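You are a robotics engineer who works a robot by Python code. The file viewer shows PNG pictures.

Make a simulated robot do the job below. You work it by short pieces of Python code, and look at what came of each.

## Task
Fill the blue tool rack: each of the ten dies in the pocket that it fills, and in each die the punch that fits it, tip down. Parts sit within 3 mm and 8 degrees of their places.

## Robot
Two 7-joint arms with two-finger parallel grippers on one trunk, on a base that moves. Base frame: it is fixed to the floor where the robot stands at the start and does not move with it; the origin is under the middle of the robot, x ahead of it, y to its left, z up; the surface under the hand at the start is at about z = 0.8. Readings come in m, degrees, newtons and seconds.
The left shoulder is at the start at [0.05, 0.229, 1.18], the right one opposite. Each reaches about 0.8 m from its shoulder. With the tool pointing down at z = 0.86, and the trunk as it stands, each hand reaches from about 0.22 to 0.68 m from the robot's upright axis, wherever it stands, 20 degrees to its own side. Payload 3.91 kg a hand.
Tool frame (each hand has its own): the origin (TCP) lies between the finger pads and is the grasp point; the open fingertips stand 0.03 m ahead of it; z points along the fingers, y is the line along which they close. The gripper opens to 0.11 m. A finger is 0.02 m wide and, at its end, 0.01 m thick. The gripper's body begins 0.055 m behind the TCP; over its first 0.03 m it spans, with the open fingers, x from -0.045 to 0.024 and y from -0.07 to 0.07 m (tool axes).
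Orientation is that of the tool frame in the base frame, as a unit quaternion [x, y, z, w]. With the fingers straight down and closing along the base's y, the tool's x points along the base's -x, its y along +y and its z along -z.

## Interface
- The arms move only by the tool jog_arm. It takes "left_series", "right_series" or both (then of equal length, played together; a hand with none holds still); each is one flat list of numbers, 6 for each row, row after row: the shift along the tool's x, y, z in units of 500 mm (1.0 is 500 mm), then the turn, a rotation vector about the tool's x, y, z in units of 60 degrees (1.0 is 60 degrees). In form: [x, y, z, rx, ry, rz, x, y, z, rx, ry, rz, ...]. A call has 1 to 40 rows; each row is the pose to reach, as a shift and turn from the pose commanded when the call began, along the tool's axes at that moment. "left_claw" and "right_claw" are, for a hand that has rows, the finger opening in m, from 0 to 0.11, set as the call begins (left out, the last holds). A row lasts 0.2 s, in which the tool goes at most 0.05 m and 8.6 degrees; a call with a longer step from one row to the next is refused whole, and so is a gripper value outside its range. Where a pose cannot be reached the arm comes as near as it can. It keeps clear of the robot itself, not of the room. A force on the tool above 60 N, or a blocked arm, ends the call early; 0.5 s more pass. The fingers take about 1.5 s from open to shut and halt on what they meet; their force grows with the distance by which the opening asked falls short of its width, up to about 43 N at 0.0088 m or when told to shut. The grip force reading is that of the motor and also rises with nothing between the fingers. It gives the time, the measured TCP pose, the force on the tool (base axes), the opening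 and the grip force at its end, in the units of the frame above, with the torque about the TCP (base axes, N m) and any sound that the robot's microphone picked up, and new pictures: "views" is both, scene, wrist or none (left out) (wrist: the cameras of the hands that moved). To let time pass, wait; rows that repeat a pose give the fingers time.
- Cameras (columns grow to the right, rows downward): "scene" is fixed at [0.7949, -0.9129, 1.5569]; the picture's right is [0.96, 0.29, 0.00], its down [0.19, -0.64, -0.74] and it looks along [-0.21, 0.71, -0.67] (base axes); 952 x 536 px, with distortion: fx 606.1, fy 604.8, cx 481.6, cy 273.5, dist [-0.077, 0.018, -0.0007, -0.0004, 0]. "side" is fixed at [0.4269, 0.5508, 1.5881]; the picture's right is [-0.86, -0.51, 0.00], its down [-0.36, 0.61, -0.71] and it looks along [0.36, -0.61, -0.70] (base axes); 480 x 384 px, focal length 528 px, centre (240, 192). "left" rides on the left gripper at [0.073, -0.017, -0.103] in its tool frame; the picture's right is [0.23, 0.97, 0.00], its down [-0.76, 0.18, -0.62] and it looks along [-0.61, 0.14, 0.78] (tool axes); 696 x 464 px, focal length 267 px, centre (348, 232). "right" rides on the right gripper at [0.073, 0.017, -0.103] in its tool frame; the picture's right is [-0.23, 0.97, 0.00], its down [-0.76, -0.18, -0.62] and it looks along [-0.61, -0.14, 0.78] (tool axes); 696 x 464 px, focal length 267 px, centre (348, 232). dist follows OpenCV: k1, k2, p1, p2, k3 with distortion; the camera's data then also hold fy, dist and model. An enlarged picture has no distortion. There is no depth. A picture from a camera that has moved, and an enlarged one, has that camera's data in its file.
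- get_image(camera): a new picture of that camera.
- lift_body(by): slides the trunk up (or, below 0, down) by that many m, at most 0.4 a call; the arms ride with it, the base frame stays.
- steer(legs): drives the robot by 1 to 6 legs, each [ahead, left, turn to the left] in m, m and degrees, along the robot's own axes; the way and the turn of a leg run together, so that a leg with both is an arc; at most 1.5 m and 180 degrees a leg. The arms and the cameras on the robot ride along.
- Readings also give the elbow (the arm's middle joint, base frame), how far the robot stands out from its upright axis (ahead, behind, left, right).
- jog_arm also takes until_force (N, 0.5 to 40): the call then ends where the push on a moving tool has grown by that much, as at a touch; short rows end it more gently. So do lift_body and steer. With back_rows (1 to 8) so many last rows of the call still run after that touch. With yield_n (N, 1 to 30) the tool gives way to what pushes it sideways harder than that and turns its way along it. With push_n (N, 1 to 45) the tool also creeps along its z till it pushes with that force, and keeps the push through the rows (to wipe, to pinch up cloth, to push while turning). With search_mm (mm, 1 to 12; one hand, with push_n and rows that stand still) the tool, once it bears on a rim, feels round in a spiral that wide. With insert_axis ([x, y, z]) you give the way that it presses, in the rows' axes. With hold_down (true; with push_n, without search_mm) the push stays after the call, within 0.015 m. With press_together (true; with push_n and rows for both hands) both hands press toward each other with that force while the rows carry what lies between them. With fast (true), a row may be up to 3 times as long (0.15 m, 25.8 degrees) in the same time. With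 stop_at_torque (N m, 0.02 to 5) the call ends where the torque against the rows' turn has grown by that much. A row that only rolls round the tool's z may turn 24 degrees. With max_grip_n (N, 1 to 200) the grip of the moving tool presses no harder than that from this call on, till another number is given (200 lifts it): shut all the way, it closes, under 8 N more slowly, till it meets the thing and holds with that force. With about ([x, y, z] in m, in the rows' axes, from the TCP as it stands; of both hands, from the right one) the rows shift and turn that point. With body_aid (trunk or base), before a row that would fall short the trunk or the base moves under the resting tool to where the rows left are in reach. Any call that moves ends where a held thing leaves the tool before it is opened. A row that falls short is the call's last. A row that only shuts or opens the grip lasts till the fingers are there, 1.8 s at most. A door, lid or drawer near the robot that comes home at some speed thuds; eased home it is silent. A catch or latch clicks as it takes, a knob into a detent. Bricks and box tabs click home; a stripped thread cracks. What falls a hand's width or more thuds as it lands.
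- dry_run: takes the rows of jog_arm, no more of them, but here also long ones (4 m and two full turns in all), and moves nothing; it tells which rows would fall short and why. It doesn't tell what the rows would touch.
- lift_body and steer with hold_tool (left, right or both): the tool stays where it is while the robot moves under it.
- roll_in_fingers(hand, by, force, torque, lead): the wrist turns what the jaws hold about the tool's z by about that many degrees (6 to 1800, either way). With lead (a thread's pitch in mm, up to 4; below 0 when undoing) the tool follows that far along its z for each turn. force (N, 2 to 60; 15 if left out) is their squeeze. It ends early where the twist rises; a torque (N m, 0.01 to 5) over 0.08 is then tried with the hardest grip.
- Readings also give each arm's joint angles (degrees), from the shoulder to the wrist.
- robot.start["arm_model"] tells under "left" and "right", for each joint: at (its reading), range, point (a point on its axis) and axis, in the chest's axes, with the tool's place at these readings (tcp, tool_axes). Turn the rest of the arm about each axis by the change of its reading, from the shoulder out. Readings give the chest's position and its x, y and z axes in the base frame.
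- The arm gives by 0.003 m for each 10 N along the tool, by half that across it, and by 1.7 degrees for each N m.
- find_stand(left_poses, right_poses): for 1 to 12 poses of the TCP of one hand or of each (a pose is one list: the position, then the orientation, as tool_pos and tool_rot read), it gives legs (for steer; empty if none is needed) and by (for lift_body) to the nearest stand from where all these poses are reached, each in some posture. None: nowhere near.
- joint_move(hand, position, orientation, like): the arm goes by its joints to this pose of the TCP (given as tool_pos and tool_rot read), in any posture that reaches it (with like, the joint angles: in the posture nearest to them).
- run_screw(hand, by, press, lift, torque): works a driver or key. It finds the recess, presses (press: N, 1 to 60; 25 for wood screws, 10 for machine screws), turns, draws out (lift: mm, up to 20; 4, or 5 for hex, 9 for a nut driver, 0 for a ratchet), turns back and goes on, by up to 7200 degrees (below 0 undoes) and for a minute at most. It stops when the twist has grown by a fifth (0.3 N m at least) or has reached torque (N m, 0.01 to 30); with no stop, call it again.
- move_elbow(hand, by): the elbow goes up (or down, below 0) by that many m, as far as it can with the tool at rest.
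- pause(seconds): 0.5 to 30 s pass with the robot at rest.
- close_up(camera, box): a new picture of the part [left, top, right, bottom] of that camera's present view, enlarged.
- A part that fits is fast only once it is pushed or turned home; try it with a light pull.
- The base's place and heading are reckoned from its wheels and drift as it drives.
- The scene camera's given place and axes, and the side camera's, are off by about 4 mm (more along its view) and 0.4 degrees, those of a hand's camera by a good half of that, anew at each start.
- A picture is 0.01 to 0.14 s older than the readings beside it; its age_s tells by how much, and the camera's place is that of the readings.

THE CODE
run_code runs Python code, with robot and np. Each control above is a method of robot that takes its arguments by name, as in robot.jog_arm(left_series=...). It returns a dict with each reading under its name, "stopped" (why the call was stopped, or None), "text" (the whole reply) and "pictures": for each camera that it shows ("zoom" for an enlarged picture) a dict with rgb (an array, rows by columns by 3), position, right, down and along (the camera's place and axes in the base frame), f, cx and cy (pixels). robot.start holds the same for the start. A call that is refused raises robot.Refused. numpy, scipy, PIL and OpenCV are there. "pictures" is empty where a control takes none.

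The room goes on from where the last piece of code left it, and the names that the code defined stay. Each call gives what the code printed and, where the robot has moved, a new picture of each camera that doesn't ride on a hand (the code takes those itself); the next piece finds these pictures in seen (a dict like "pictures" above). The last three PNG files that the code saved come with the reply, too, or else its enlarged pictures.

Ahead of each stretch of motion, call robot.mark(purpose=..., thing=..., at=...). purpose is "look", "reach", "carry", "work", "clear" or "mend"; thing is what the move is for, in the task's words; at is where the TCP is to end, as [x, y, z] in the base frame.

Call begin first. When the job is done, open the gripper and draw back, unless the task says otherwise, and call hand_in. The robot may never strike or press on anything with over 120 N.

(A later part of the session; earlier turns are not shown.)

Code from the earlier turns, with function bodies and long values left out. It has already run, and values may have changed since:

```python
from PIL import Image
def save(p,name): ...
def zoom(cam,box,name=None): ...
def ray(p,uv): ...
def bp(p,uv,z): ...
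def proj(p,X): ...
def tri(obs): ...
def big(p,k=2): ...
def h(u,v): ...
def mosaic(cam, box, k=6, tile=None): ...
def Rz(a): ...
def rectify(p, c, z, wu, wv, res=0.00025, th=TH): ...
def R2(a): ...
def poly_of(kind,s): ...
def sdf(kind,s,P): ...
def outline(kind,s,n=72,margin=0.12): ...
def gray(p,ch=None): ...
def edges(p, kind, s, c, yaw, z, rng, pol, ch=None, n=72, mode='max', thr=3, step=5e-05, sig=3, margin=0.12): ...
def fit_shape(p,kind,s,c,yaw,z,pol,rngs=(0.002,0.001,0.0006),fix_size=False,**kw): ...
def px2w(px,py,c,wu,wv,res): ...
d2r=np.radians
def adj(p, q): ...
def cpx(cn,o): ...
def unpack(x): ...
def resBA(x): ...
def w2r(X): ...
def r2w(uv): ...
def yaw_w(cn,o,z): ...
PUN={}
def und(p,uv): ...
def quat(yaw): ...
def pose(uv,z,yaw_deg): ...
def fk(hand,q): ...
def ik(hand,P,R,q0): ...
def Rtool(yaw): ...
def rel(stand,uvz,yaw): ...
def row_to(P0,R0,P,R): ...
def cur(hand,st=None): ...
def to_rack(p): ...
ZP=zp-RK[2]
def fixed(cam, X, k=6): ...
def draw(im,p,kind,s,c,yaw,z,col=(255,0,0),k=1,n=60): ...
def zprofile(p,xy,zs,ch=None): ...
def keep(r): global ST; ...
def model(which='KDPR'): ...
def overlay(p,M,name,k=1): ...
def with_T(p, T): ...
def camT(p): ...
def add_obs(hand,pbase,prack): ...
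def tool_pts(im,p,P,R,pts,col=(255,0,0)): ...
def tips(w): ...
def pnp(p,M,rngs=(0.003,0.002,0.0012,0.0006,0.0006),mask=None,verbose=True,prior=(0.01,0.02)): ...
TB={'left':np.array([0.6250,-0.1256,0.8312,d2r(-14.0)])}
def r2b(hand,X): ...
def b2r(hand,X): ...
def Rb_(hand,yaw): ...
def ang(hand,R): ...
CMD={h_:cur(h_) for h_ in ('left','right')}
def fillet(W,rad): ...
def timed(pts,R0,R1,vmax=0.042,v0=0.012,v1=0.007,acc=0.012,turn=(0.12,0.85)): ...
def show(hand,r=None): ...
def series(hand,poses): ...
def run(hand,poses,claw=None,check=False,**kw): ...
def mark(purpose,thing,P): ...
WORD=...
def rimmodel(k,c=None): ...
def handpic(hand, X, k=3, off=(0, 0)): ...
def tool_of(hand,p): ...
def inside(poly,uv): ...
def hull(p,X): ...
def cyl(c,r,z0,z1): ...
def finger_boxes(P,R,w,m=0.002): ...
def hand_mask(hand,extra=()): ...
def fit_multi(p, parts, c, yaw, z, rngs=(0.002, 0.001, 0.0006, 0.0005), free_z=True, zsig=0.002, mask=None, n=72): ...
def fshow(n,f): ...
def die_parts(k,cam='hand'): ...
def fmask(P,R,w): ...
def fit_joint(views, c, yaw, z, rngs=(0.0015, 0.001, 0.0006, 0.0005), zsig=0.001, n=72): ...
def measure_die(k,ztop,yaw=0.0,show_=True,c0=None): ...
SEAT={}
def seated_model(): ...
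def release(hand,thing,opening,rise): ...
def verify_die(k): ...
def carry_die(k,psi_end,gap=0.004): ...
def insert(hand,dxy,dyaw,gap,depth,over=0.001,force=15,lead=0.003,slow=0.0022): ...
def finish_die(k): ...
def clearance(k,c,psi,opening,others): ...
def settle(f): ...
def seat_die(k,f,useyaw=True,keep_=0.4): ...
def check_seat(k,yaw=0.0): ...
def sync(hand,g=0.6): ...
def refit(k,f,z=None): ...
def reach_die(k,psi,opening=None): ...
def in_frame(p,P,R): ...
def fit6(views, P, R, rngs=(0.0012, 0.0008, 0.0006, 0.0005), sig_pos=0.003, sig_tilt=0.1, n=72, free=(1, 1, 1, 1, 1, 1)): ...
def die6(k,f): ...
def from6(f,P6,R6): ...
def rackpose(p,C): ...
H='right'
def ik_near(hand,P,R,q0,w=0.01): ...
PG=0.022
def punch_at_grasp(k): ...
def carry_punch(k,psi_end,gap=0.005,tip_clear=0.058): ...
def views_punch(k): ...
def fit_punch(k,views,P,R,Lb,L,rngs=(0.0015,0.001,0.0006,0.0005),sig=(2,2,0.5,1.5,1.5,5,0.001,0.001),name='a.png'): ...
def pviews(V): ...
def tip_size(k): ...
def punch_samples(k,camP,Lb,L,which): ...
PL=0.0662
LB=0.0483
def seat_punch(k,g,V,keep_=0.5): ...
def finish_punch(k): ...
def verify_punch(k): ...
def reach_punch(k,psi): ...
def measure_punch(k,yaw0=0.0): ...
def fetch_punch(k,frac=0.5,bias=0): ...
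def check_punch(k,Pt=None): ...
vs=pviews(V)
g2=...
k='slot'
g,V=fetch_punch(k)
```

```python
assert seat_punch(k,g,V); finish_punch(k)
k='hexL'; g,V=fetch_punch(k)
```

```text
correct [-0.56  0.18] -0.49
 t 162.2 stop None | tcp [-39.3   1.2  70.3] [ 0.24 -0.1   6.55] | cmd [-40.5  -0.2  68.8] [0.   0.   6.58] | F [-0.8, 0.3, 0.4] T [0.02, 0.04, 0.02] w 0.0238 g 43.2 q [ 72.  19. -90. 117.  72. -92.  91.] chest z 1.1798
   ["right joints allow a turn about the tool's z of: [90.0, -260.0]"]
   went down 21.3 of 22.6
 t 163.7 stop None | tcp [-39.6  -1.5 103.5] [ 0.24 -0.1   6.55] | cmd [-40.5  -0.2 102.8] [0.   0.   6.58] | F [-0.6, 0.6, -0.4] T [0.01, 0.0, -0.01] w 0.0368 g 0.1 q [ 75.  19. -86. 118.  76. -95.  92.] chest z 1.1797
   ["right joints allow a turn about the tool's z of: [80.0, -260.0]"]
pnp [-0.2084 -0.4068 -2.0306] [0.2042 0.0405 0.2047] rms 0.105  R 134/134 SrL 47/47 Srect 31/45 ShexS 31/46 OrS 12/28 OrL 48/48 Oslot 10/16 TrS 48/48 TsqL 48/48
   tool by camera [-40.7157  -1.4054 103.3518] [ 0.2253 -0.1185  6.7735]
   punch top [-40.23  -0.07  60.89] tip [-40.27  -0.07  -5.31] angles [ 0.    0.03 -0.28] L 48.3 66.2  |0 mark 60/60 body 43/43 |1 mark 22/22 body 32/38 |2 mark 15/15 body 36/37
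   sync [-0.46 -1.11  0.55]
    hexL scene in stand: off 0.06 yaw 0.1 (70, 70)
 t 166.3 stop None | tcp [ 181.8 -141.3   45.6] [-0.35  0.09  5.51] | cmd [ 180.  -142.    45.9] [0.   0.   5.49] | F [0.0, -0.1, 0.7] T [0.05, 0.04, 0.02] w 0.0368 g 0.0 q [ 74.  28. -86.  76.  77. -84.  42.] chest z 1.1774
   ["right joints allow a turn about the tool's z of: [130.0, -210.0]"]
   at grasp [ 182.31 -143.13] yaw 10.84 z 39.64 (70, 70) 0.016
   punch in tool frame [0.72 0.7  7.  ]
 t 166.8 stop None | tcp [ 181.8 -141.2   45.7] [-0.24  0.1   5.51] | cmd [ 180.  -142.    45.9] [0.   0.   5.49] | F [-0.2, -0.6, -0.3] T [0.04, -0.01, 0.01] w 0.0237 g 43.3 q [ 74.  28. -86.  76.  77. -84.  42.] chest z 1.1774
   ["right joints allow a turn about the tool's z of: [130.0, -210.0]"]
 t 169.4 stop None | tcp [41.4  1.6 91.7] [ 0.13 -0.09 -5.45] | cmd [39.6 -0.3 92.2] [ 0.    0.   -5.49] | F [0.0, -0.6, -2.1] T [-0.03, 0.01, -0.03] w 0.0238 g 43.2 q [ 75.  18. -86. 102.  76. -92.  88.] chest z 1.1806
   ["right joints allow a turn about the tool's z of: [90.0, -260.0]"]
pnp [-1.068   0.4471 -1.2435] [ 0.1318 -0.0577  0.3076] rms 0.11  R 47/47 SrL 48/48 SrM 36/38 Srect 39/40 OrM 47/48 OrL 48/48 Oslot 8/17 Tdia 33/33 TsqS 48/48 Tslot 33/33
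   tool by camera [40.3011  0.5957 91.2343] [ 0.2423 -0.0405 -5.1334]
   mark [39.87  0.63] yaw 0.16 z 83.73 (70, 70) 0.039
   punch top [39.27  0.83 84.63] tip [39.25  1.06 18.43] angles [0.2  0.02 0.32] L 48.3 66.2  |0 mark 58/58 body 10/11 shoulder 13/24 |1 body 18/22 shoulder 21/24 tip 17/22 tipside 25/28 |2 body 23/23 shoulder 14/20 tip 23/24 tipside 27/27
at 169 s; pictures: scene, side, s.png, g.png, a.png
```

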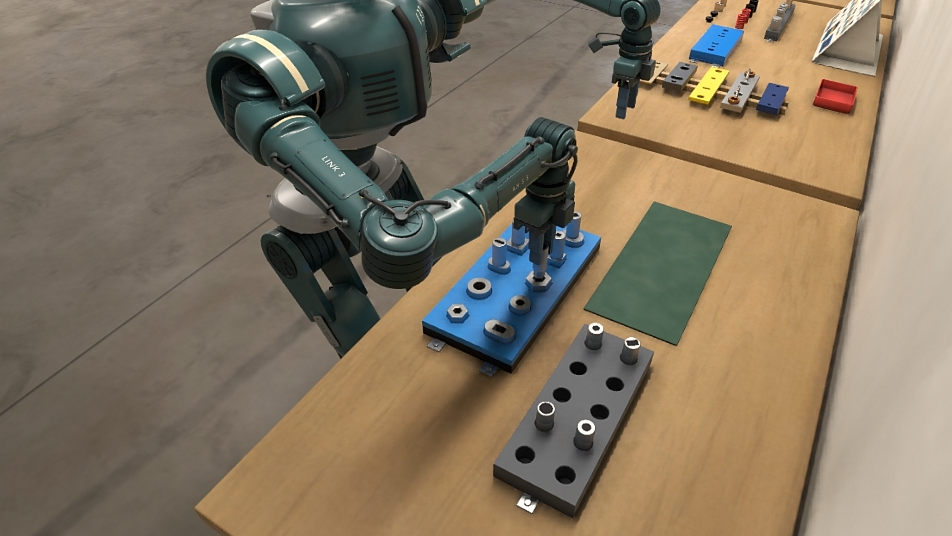

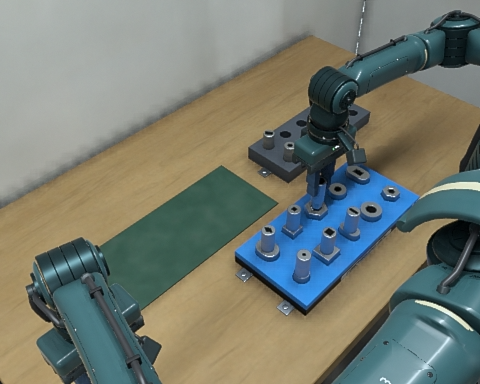

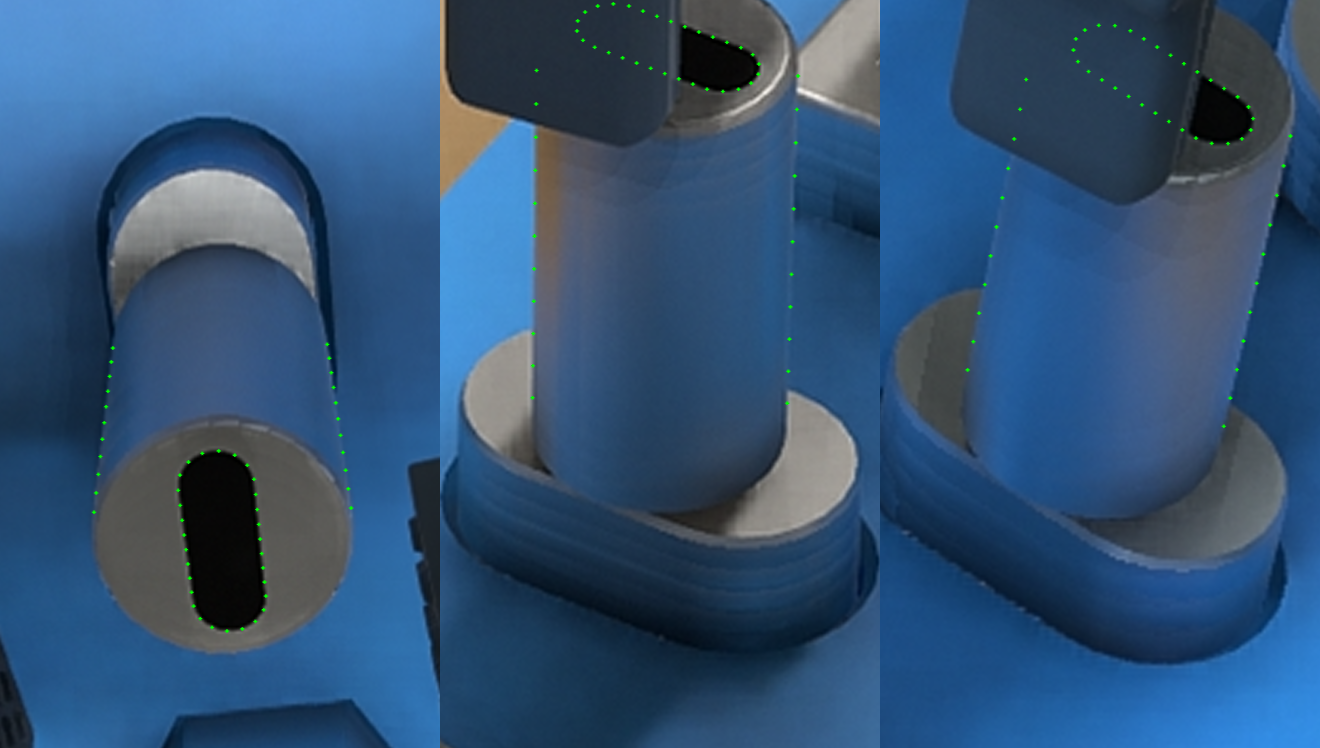

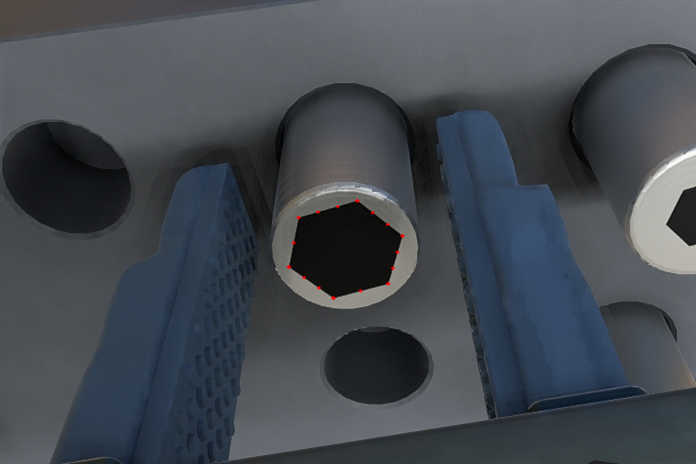

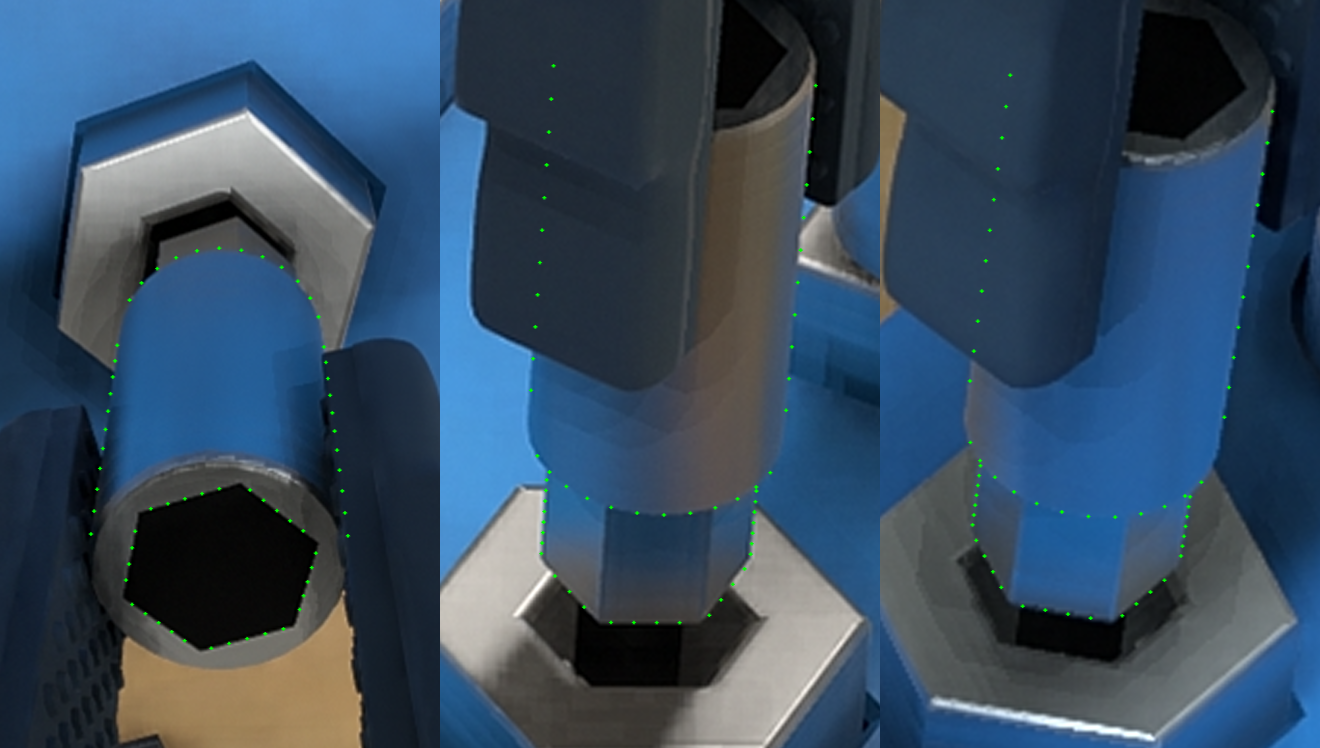

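```python
assert seat_punch(k,g,V); finish_punch(k)
k='rL'; g,V=fetch_punch(k)
```

```text
correct [ 0.83 -0.8 ] -0.45
 t 171.2 stop None | tcp [41.7 -0.2 68.2] [ 0.    0.   -5.92] | cmd [40.4 -1.1 68.1] [ 0.    0.   -5.94] | F [-0.4, -0.9, -0.2] T [-0.03, 0.04, -0.05] w 0.0238 g 42.8 q [ 73.  18. -87. 101.  73. -90.  88.] chest z 1.1807
   ["right joints allow a turn about the tool's z of: [90.0, -260.0]"]
   went down 23.5 of 23.3
 t 172.7 stop None | tcp [ 41.1  -0.5 101.7] [ 0.11  0.02 -5.92] | cmd [ 40.4  -1.1 102.1] [ 0.    0.   -5.94] | F [-0.8, -0.7, -0.7] T [-0.02, -0.01, 0.02] w 0.0369 g 0.0 q [ 75.  18. -84. 102.  77. -94.  89.] chest z 1.1806
   ["right joints allow a turn about the tool's z of: [90.0, -260.0]"]
pnp [-1.6289  0.3401 -1.9076] [ 0.1339 -0.0221  0.2315] rms 0.112  R 46/47 SrL 48/48 SrM 33/38 Srect 41/41 OrM 42/42 OrL 48/48 Oslot 11/24 Tdia 48/48 TsqS 48/48 Tslot 31/31
   tool by camera [ 41.2128  -1.8203 101.4414] [ 0.2077 -0.0098 -5.6383]
   punch top [40.07 -0.73 60.91] tip [40.01 -0.77 -5.29] angles [-0.04  0.05 -0.12] L 48.3 66.2  |0 mark 58/58 body 44/44 |1 mark 25/25 body 34/36 |2 mark 36/36 body 35/36
   sync [ 0.56 -0.93 -0.63]
    rL scene in stand: off 0.08 yaw -0.0 (72, 72)
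 t 175.6 stop None | tcp [ 181.4 -258.3   44.2] [ 0.03 -0.23 -0.14] | cmd [ 180.  -258.    45.9] [ 0.  0. -0.] | F [-1.0, 1.3, 0.1] T [-0.01, 0.02, 0.02] w 0.0369 g 0.1 q [ 71.  42. -82.  78.  78. -82.  35.] chest z 1.1829
   ["right joints allow a turn about the tool's z of: [140.0, -200.0]"]
   at grasp [ 181.97 -257.41] yaw -0.27 z 38.92 (72, 72) 0.02
   punch in tool frame [-0.81  0.65  7.17]
 t 176.3 stop None | tcp [ 181.6 -256.5   45.8] [ 0.14 -0.21  0.22] | cmd [ 180.  -258.    45.9] [ 0.  0. -0.] | F [0.4, -0.7, 0.2] T [0.01, 0.02, -0.02] w 0.024 g 43.2 q [ 72.  42. -82.  78.  78. -82.  35.] chest z 1.1829
   ["right joints allow a turn about the tool's z of: [140.0, -200.0]"]
 t 179.5 stop None | tcp [-38.  -68.5  92.8] [ 0.14 -0.21  0.22] | cmd [-39.6 -70.2  92.2] [ 0.  0. -0.] | F [0.1, 1.0, -2.6] T [0.0, 0.01, 0.02] w 0.024 g 43.0 q [ 74.  33. -87. 126.  75. -93.  92.] chest z 1.1761
   ["right joints allow a turn about the tool's z of: [80.0, -260.0]"]
pnp [-0.8695  0.2753 -2.388 ] [ 0.1577 -0.1157  0.3004] rms 0.092  R 88/88 ShexS 23/36 OrM 10/10 OrL 30/30 Oslot 17/32 TsqL 47/47 Tslot 48/48
   tool by camera [-39.0941 -69.3791  91.941 ] [ 0.2655 -0.2426  0.4609]
   mark [-38.44 -69.32] yaw -0.0 z 84.44 (72, 72) 0.033
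   punch top [-38.74 -69.19  85.14] tip [-38.21 -69.17  18.94] angles [ 0.02 -0.45 -0.  ] L 48.3 66.2  |0 mark 42/60 body 11/11 shoulder 8/23 |1 body 12/22 shoulder 21/23 tip 14/19 tipside 26/27 |2 body 20/24 shoulder 24/24 tip 18/20 tipside 26/26
at 180 s; pictures: scene, side, s.png, g.png, a.png
```

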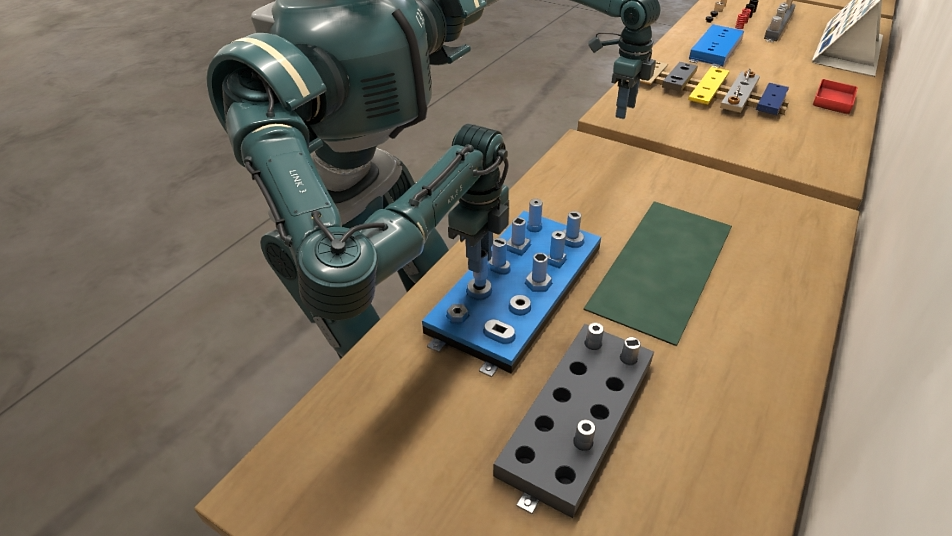

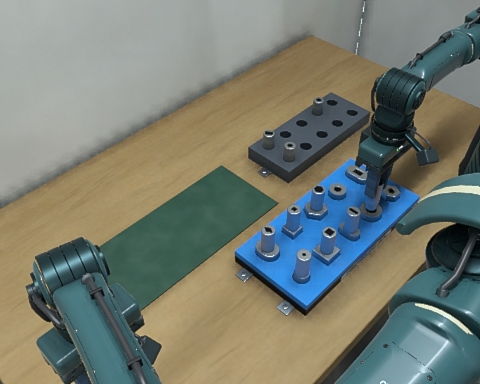

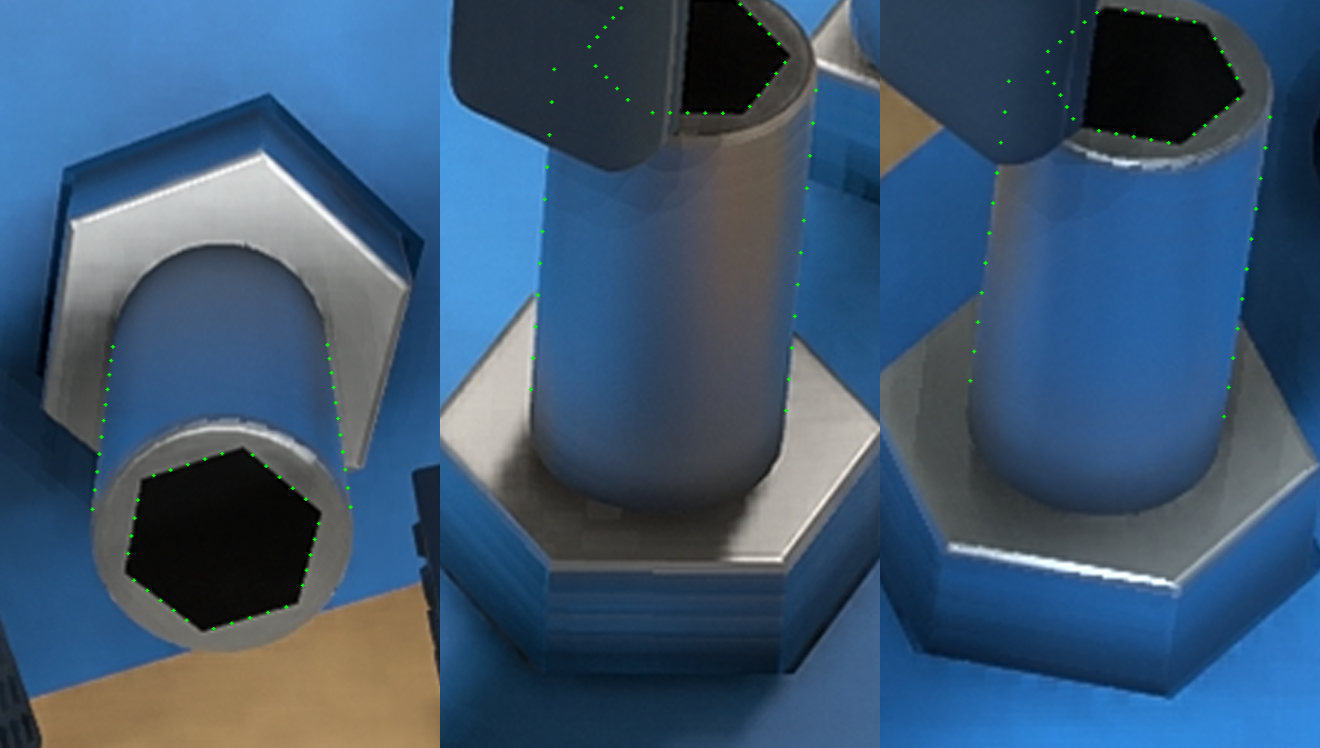

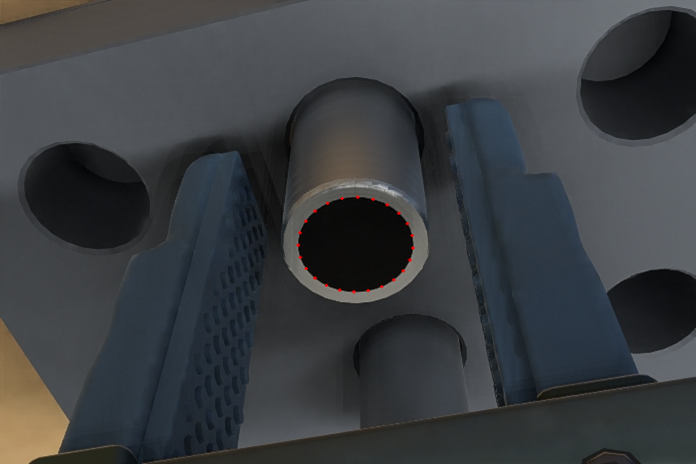

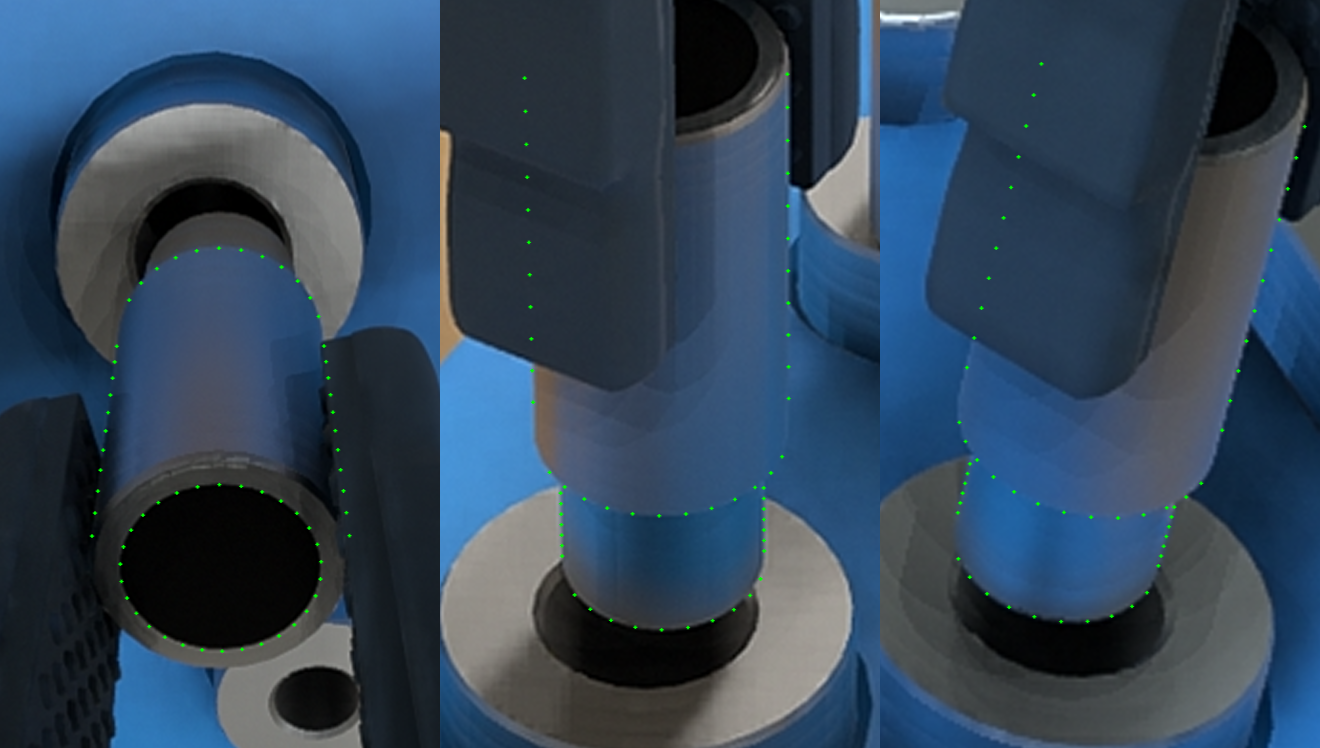

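```python
assert seat_punch(k,g,V); finish_punch(k)
k='rM'; g,V=fetch_punch(k)
```

```text
correct [-1.23 -0.56] 0.0
 t 181.2 stop None | tcp [-39.8 -70.1  68.8] [ 0.15 -0.33  0.33] | cmd [-40.9 -70.7  67.6] [ 0.  0. -0.] | F [0.8, -0.2, -1.1] T [-0.01, -0.03, -0.02] w 0.024 g 42.9 q [ 71.  33. -89. 126.  71. -91.  92.] chest z 1.1762
   ["right joints allow a turn about the tool's z of: [90.0, -270.0]"]
   went down 24.0 of 23.8
 t 182.7 stop None | tcp [-38.5 -70.  101.9] [-0.1  -0.13 -0.14] | cmd [-40.9 -70.7 101.6] [ 0.  0. -0.] | F [-0.1, -0.1, 0.6] T [0.02, 0.0, 0.0] w 0.0371 g 0.1 q [ 75.  33. -87. 127.  77. -94.  93.] chest z 1.1759
   ["right joints allow a turn about the tool's z of: [80.0, -260.0]"]
pnp [ 0.0282 -0.6065 -1.3126] [ 0.1072 -0.1633  0.2583] rms 0.101  R 115/116 SrM 18/18 ShexS 25/45 OrM 18/18 OrL 32/33 Oslot 15/30 TsqL 48/48 Tslot 48/48
   tool by camera [-40.5537 -70.7385 101.1486] [ 0.1503 -0.1623  0.2677]
   punch top [-40.1  -70.45  60.92] tip [-40.08 -70.52  -5.28] angles [-0.06 -0.02  0.  ] L 48.3 66.2  |0 mark 60/60 body 36/42 |1 mark 30/30 body 35/37 |2 mark 23/23 body 37/37
   sync [ 0.31 -0.09 -0.41]
    rM scene in stand: off 0.04 yaw 0.0 (72, 72)
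 t 185.7 stop None | tcp [ 242.4 -258.6   47.2] [-0.11 -0.01 -0.14] | cmd [ 240.1 -257.9   45.9] [ 0.  0. -0.] | F [-0.4, 0.0, 0.4] T [-0.02, -0.01, -0.04] w 0.0371 g 0.1 q [ 75.  31. -83.  55.  80. -82.  24.] chest z 1.1819
   ["right joints allow a turn about the tool's z of: [150.0, -190.0]"]
   at grasp [ 237.93 -257.63] yaw -0.41 z 37.94 (13, 21) 0.107
   punch in tool frame [4.04 0.52 9.77]
Traceback (most recent call last):
  File "code63", line 3, in <module>
    k='rM'; g,V=fetch_punch(k)
                ~~~~~~~~~~~^^^
  File "code56", line 33, in fetch_punch
    reach_punch(k,bias+th*frac); carry_punch(k,bias-th*(1-frac),gap=0.005,tip_clear=0.056)
    ~~~~~~~~~~~^^^^^^^^^^^^^^^^
  File "code56", line 24, in reach_punch
    assert np.linalg.norm(off[:2])<0.004 and f['n'][0]>40
           ^^^^^^^^^^^^^^^^^^^^^^^^^^^^^^^^^^^^^^^^^^^^^^
AssertionError
at 186 s; pictures: scene, side, s.png, g.png
```

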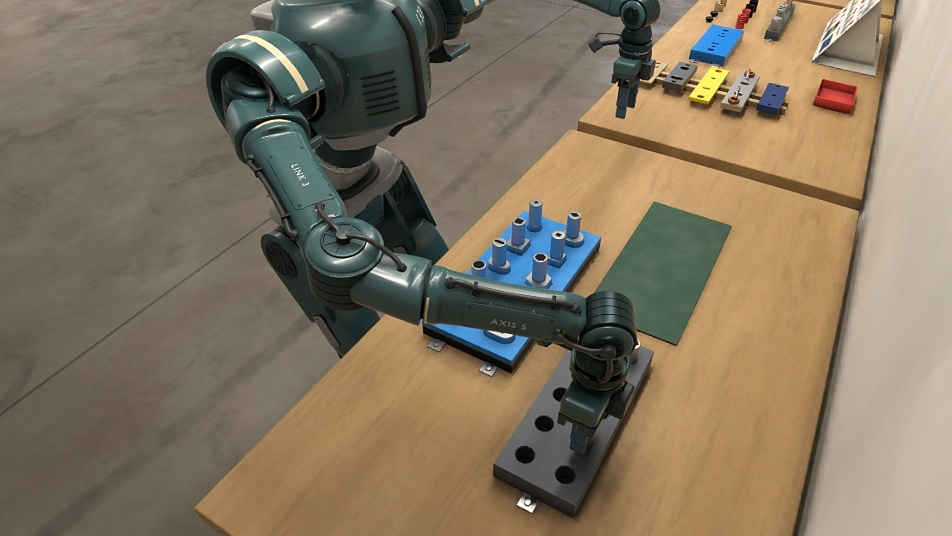

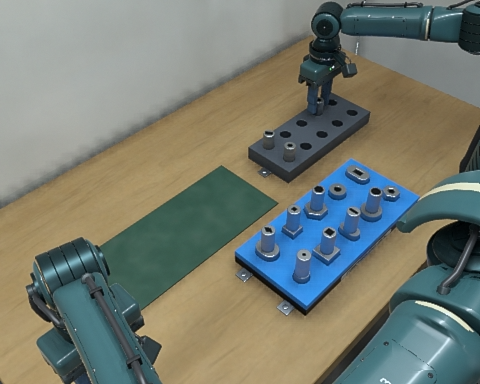

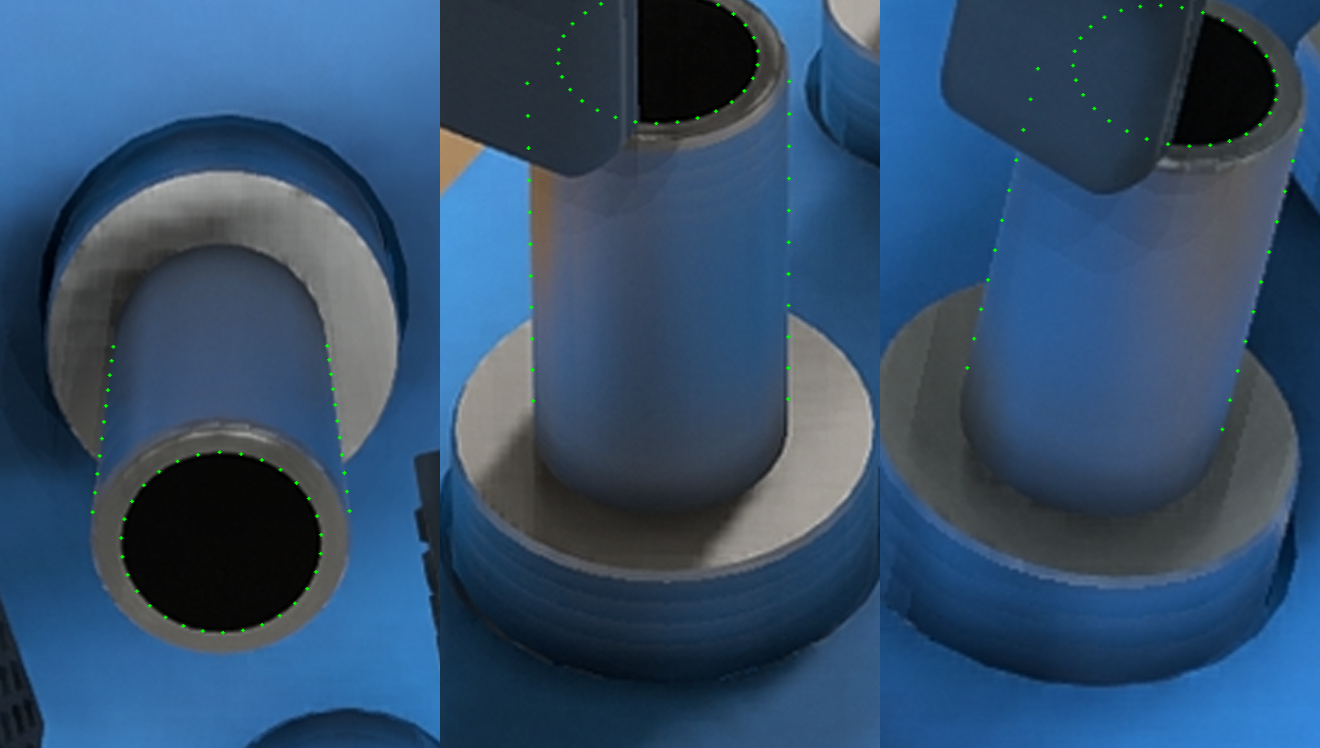

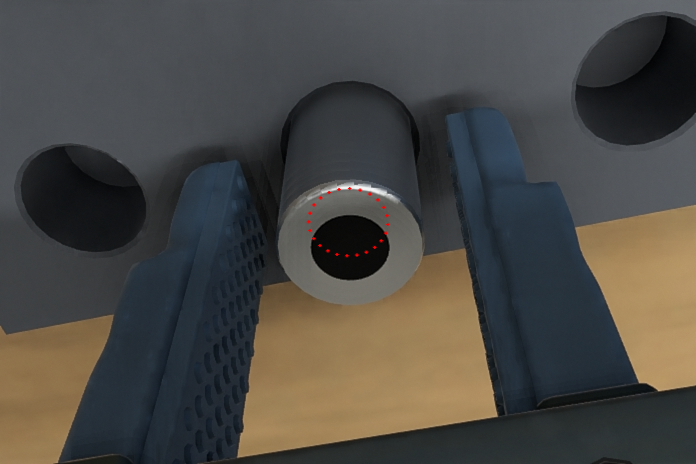

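```python
def reach_punch(k,psi):
    c=PUN[k]['c']; P0,R0=CMD[H]
    Pend=r2b(H,[c[0],c[1],ZP-PG+0.03]); ztop=r2b(H,[0,0,0.112])[2]
    mid=np.r_[P0[:2]*0.8+Pend[:2]*0.2,ztop]
    poses=timed(fillet([P0,mid,np.r_[Pend[:2],ztop],Pend],[(0.04,0.04),(0.06,0.032)]),R0,Rb_(H,psi),v0=0.014,v1=0.005,acc=0.010,turn=(0.05,0.72))
    mark('reach',WORD[k]+' punch',Pend)
    r=run(H,poses,claw=0.037,check=True); assert not r['stopped']
    v=PUN[k]; p=with_T(handpic(H,[c[0],c[1],ZP],3),TB[H]); Pt,Rt=tool_of(H,p); X=Pt+Rt[:,2]*0.008
    f=fit_multi(p,[(v['kind'],v['s'],1,0,'max',15)],X[:2],d2r(v['yaw']),X[2],rngs=(0.003,0.003,0.002,0.001,0.0006)); fshow('at grasp',f)
    im=p['rgb'].copy(); draw(im,p,v['kind'],v['s'],f['c'],f['yaw'],f['z'],n=24); Image.fromarray(im).save('g.png')
    off=(np.r_[f['c'],f['z']]-Pt)@Rt; print('   punch in tool frame',np.round(off*1000,2))
    assert np.linalg.norm(off[:2])<0.004 and f['n'][0]>40
carry_punch(k,0,gap=0.005,tip_clear=0.056); g,V=measure_punch(k)
```

```text
t 186.5 stop None | tcp [ 241.6 -256.9   46.4] [-0.1  -0.13 -0.14] | cmd [ 240.1 -257.9   45.9] [ 0.  0. -0.] | F [-0.4, -0.5, -0.2] T [-0.01, 0.03, 0.01] w 0.024 g 43.7 q [ 75.  31. -83.  55.  80. -82.  24.] chest z 1.1819
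   ["right joints allow a turn about the tool's z of: [150.0, -190.0]"]
 t 189.4 stop None | tcp [ 43.2 -68.2  92.9] [-0.11 -0.01 -0.14] | cmd [ 40.5 -70.   92.2] [ 0.  0. -0.] | F [-0.3, -0.4, -1.8] T [-0.02, -0.05, 0.0] w 0.024 g 42.7 q [ 76.  31. -86. 110.  78. -92.  79.] chest z 1.1772
   ["right joints allow a turn about the tool's z of: [100.0, -250.0]"]
pnp [-1.7579  0.5044 -0.5926] [ 0.1106 -0.1178  0.3742] rms 0.099  R 52/52 Srect 25/38 ShexS 15/46 OrM 29/29 OrL 23/26 Oslot 6/13 TsqS 48/48 ThexL 46/46 TrL 26/26
   tool by camera [ 41.2897 -69.0809  92.5209] [ 0.1469 -0.1242  0.3433]
   mark [ 40.18 -68.7 ] yaw 0.07 z 85.02 (72, 72) 0.117
   punch top [ 40.1  -68.6   85.48] tip [ 40.72 -68.61  19.28] angles [-0.01 -0.53  0.07] L 48.3 66.2  |0 mark 33/60 body 9/11 shoulder 12/23 |1 body 10/19 shoulder 23/24 tip 16/20 tipside 18/19 |2 body 5/23 shoulder 23/24 tip 18/21 tipside 20/20
at 189 s; pictures: scene, side, a.png
```

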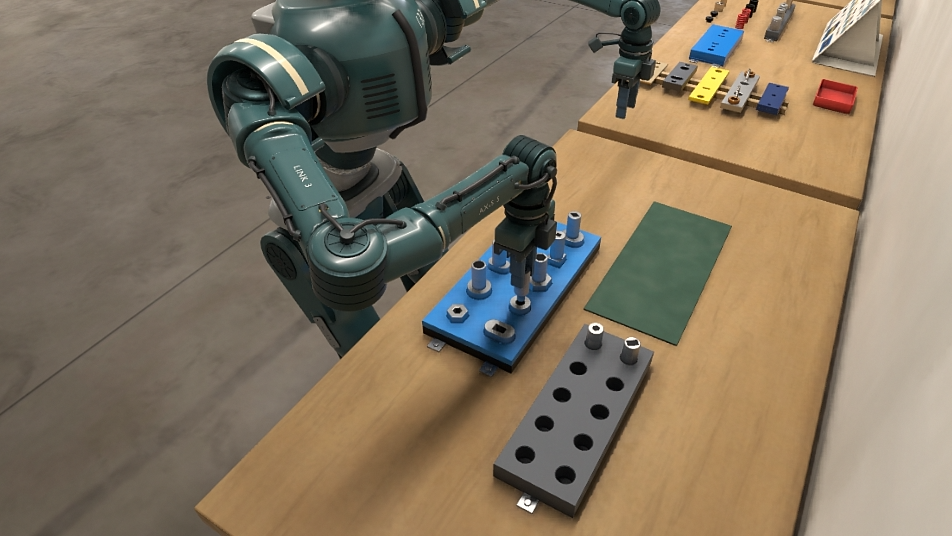

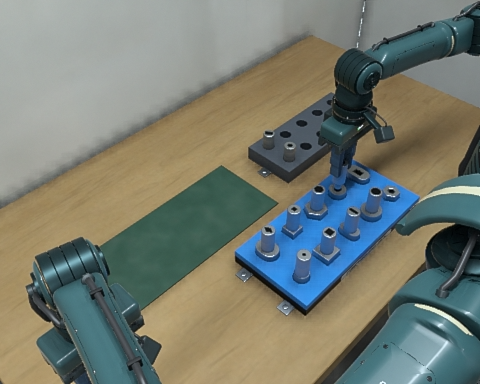

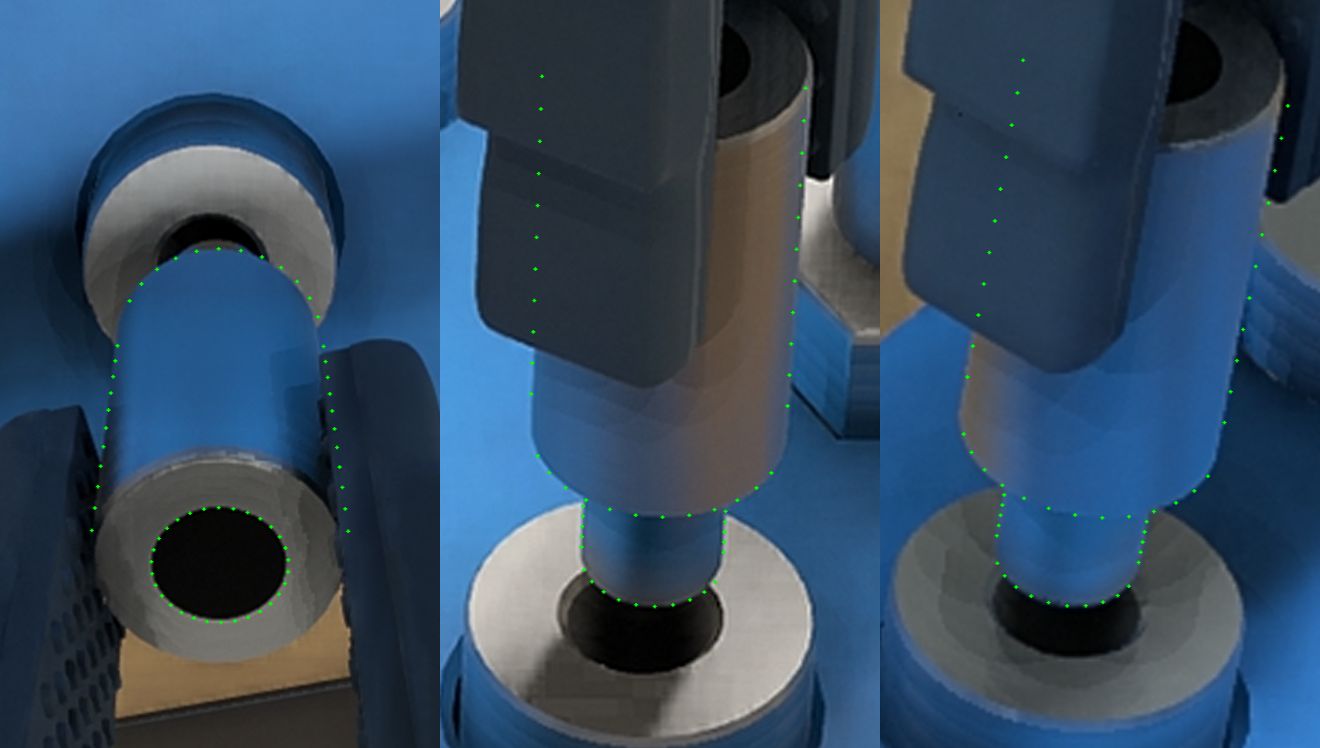

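```python
def fetch_punch(k,frac=0.5,bias=0,clear=0.056):
    th=0 if PUN[k]['kind']=='cir' else PUN[k]['yaw']-np.degrees(SEAT[k]['yaw'])
    assert verify_punch(k)
    reach_punch(k,bias+th*frac); carry_punch(k,bias-th*(1-frac),gap=0.005,tip_clear=clear)
    return measure_punch(k)
g['tip'][2]-=0.0005
assert seat_punch(k,g,V); finish_punch(k)
k='hexS'; g,V=fetch_punch(k,clear=0.068)
```

```text
correct [ 0.07 -0.93] 0.0
 t 191.0 stop None | tcp [ 41.3 -69.7  70.2] [ 0.21  0.14 -0.01] | cmd [ 40.6 -71.   67.7] [ 0.  0. -0.] | F [-0.7, 0.7, 2.0] T [0.07, 0.0, 0.0] w 0.024 g 43.3 q [ 74.  31. -88. 109.  75. -89.  78.] chest z 1.1804
   ["right joints allow a turn about the tool's z of: [100.0, -250.0]"]
   went down 22.7 of 23.7
 t 193.3 stop None | tcp [ 41.7 -69.8 103.2] [ 0.1   0.13 -0.01] | cmd [ 40.6 -71.  101.7] [ 0.  0. -0.] | F [-0.4, -0.6, 0.4] T [-0.03, -0.01, -0.02] w 0.0368 g 0.0 q [ 76.  31. -85. 111.  78. -92.  79.] chest z 1.1803
   ["right joints allow a turn about the tool's z of: [100.0, -250.0]"]
pnp [-0.4871  0.1388 -0.984 ] [ 0.1681 -0.0942  0.3724] rms 0.106  R 57/58 Srect 27/39 ShexS 16/46 OrM 20/29 OrL 22/27 Oslot 9/14 TsqS 48/48 ThexL 46/46 TrL 28/28
   tool by camera [ 39.9211 -70.9614 102.2207] [ 0.2344 -0.1381  0.3624]
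   punch top [ 40.26 -70.64  60.95] tip [ 40.02 -70.54  -5.25] angles [0.08 0.21 0.  ] L 48.3 66.2  |0 mark 60/60 body 39/44 |1 mark 24/24 body 35/37 |2 mark 26/26 body 38/38
   sync [-0.62  0.17  0.5 ]
    hexS scene in stand: off 0.09 yaw 0.1 (70, 70)
 t 195.3 stop None | tcp [181.5 -84.7  45.2] [-0.11 -0.01  6.2 ] | cmd [180.  -84.   45.9] [0.   0.   6.21] | F [0.0, -0.6, -1.3] T [-0.02, -0.01, -0.01] w 0.0368 g 0.1 q [ 74.  20. -86.  72.  76. -84.  46.] chest z 1.1808
   ["right joints allow a turn about the tool's z of: [130.0, -210.0]"]
   at grasp [181.87 -86.18] yaw 11.85 z 39.33 (70, 70) 0.014
   punch in tool frame [-0.16  0.7   7.45]
 t 196.1 stop None | tcp [181.5 -84.6  45.3] [-0.11 -0.01  6.2 ] | cmd [180.  -84.   45.9] [0.   0.   6.21] | F [0.1, 0.8, 0.3] T [0.02, 0.04, -0.01] w 0.0237 g 42.8 q [ 74.  20. -86.  72.  76. -84.  46.] chest z 1.1808
   ["right joints allow a turn about the tool's z of: [130.0, -210.0]"]
 t 199.2 stop None | tcp [ -38.4 -139.4   92.5] [-0.04  0.23 -6.28] | cmd [ -40.  -140.3   92.2] [ 0.    0.   -6.21] | F [-0.1, 0.0, -1.3] T [0.0, 0.01, -0.02] w 0.0237 g 42.6 q [ 72.  48. -86. 132.  75. -91.  90.] chest z 1.1812
   ["right joints allow a turn about the tool's z of: [80.0, -260.0]"]
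pnp [-1.5906  0.5174 -1.4102] [ 0.0835 -0.1206  0.1511] rms 0.099  R 65/66 OrM 18/34 OrL 37/37 Oslot 20/30 Tslot 32/32 ThexL 37/37 TrL 48/48
   tool by camera [ -39.348  -140.0266   92.0739] [ 0.0529  0.0782 -5.9739]
   mark [ -39.2  -140.09] yaw -0.28 z 84.57 (70, 70) 0.029
   punch top [ -39.86 -139.85   85.68] tip [ -39.77 -139.99   19.48] angles [-0.12 -0.08 -0.72] L 48.3 66.2  |0 mark 58/58 body 12/12 shoulder 21/23 |1 body 23/23 shoulder 21/21 tip 16/22 tipside 18/18 |2 body 20/22 shoulder 22/23 tip 15/24 tipside 20/20
at 199 s; pictures: scene, side, s.png, g.png, a.png
```

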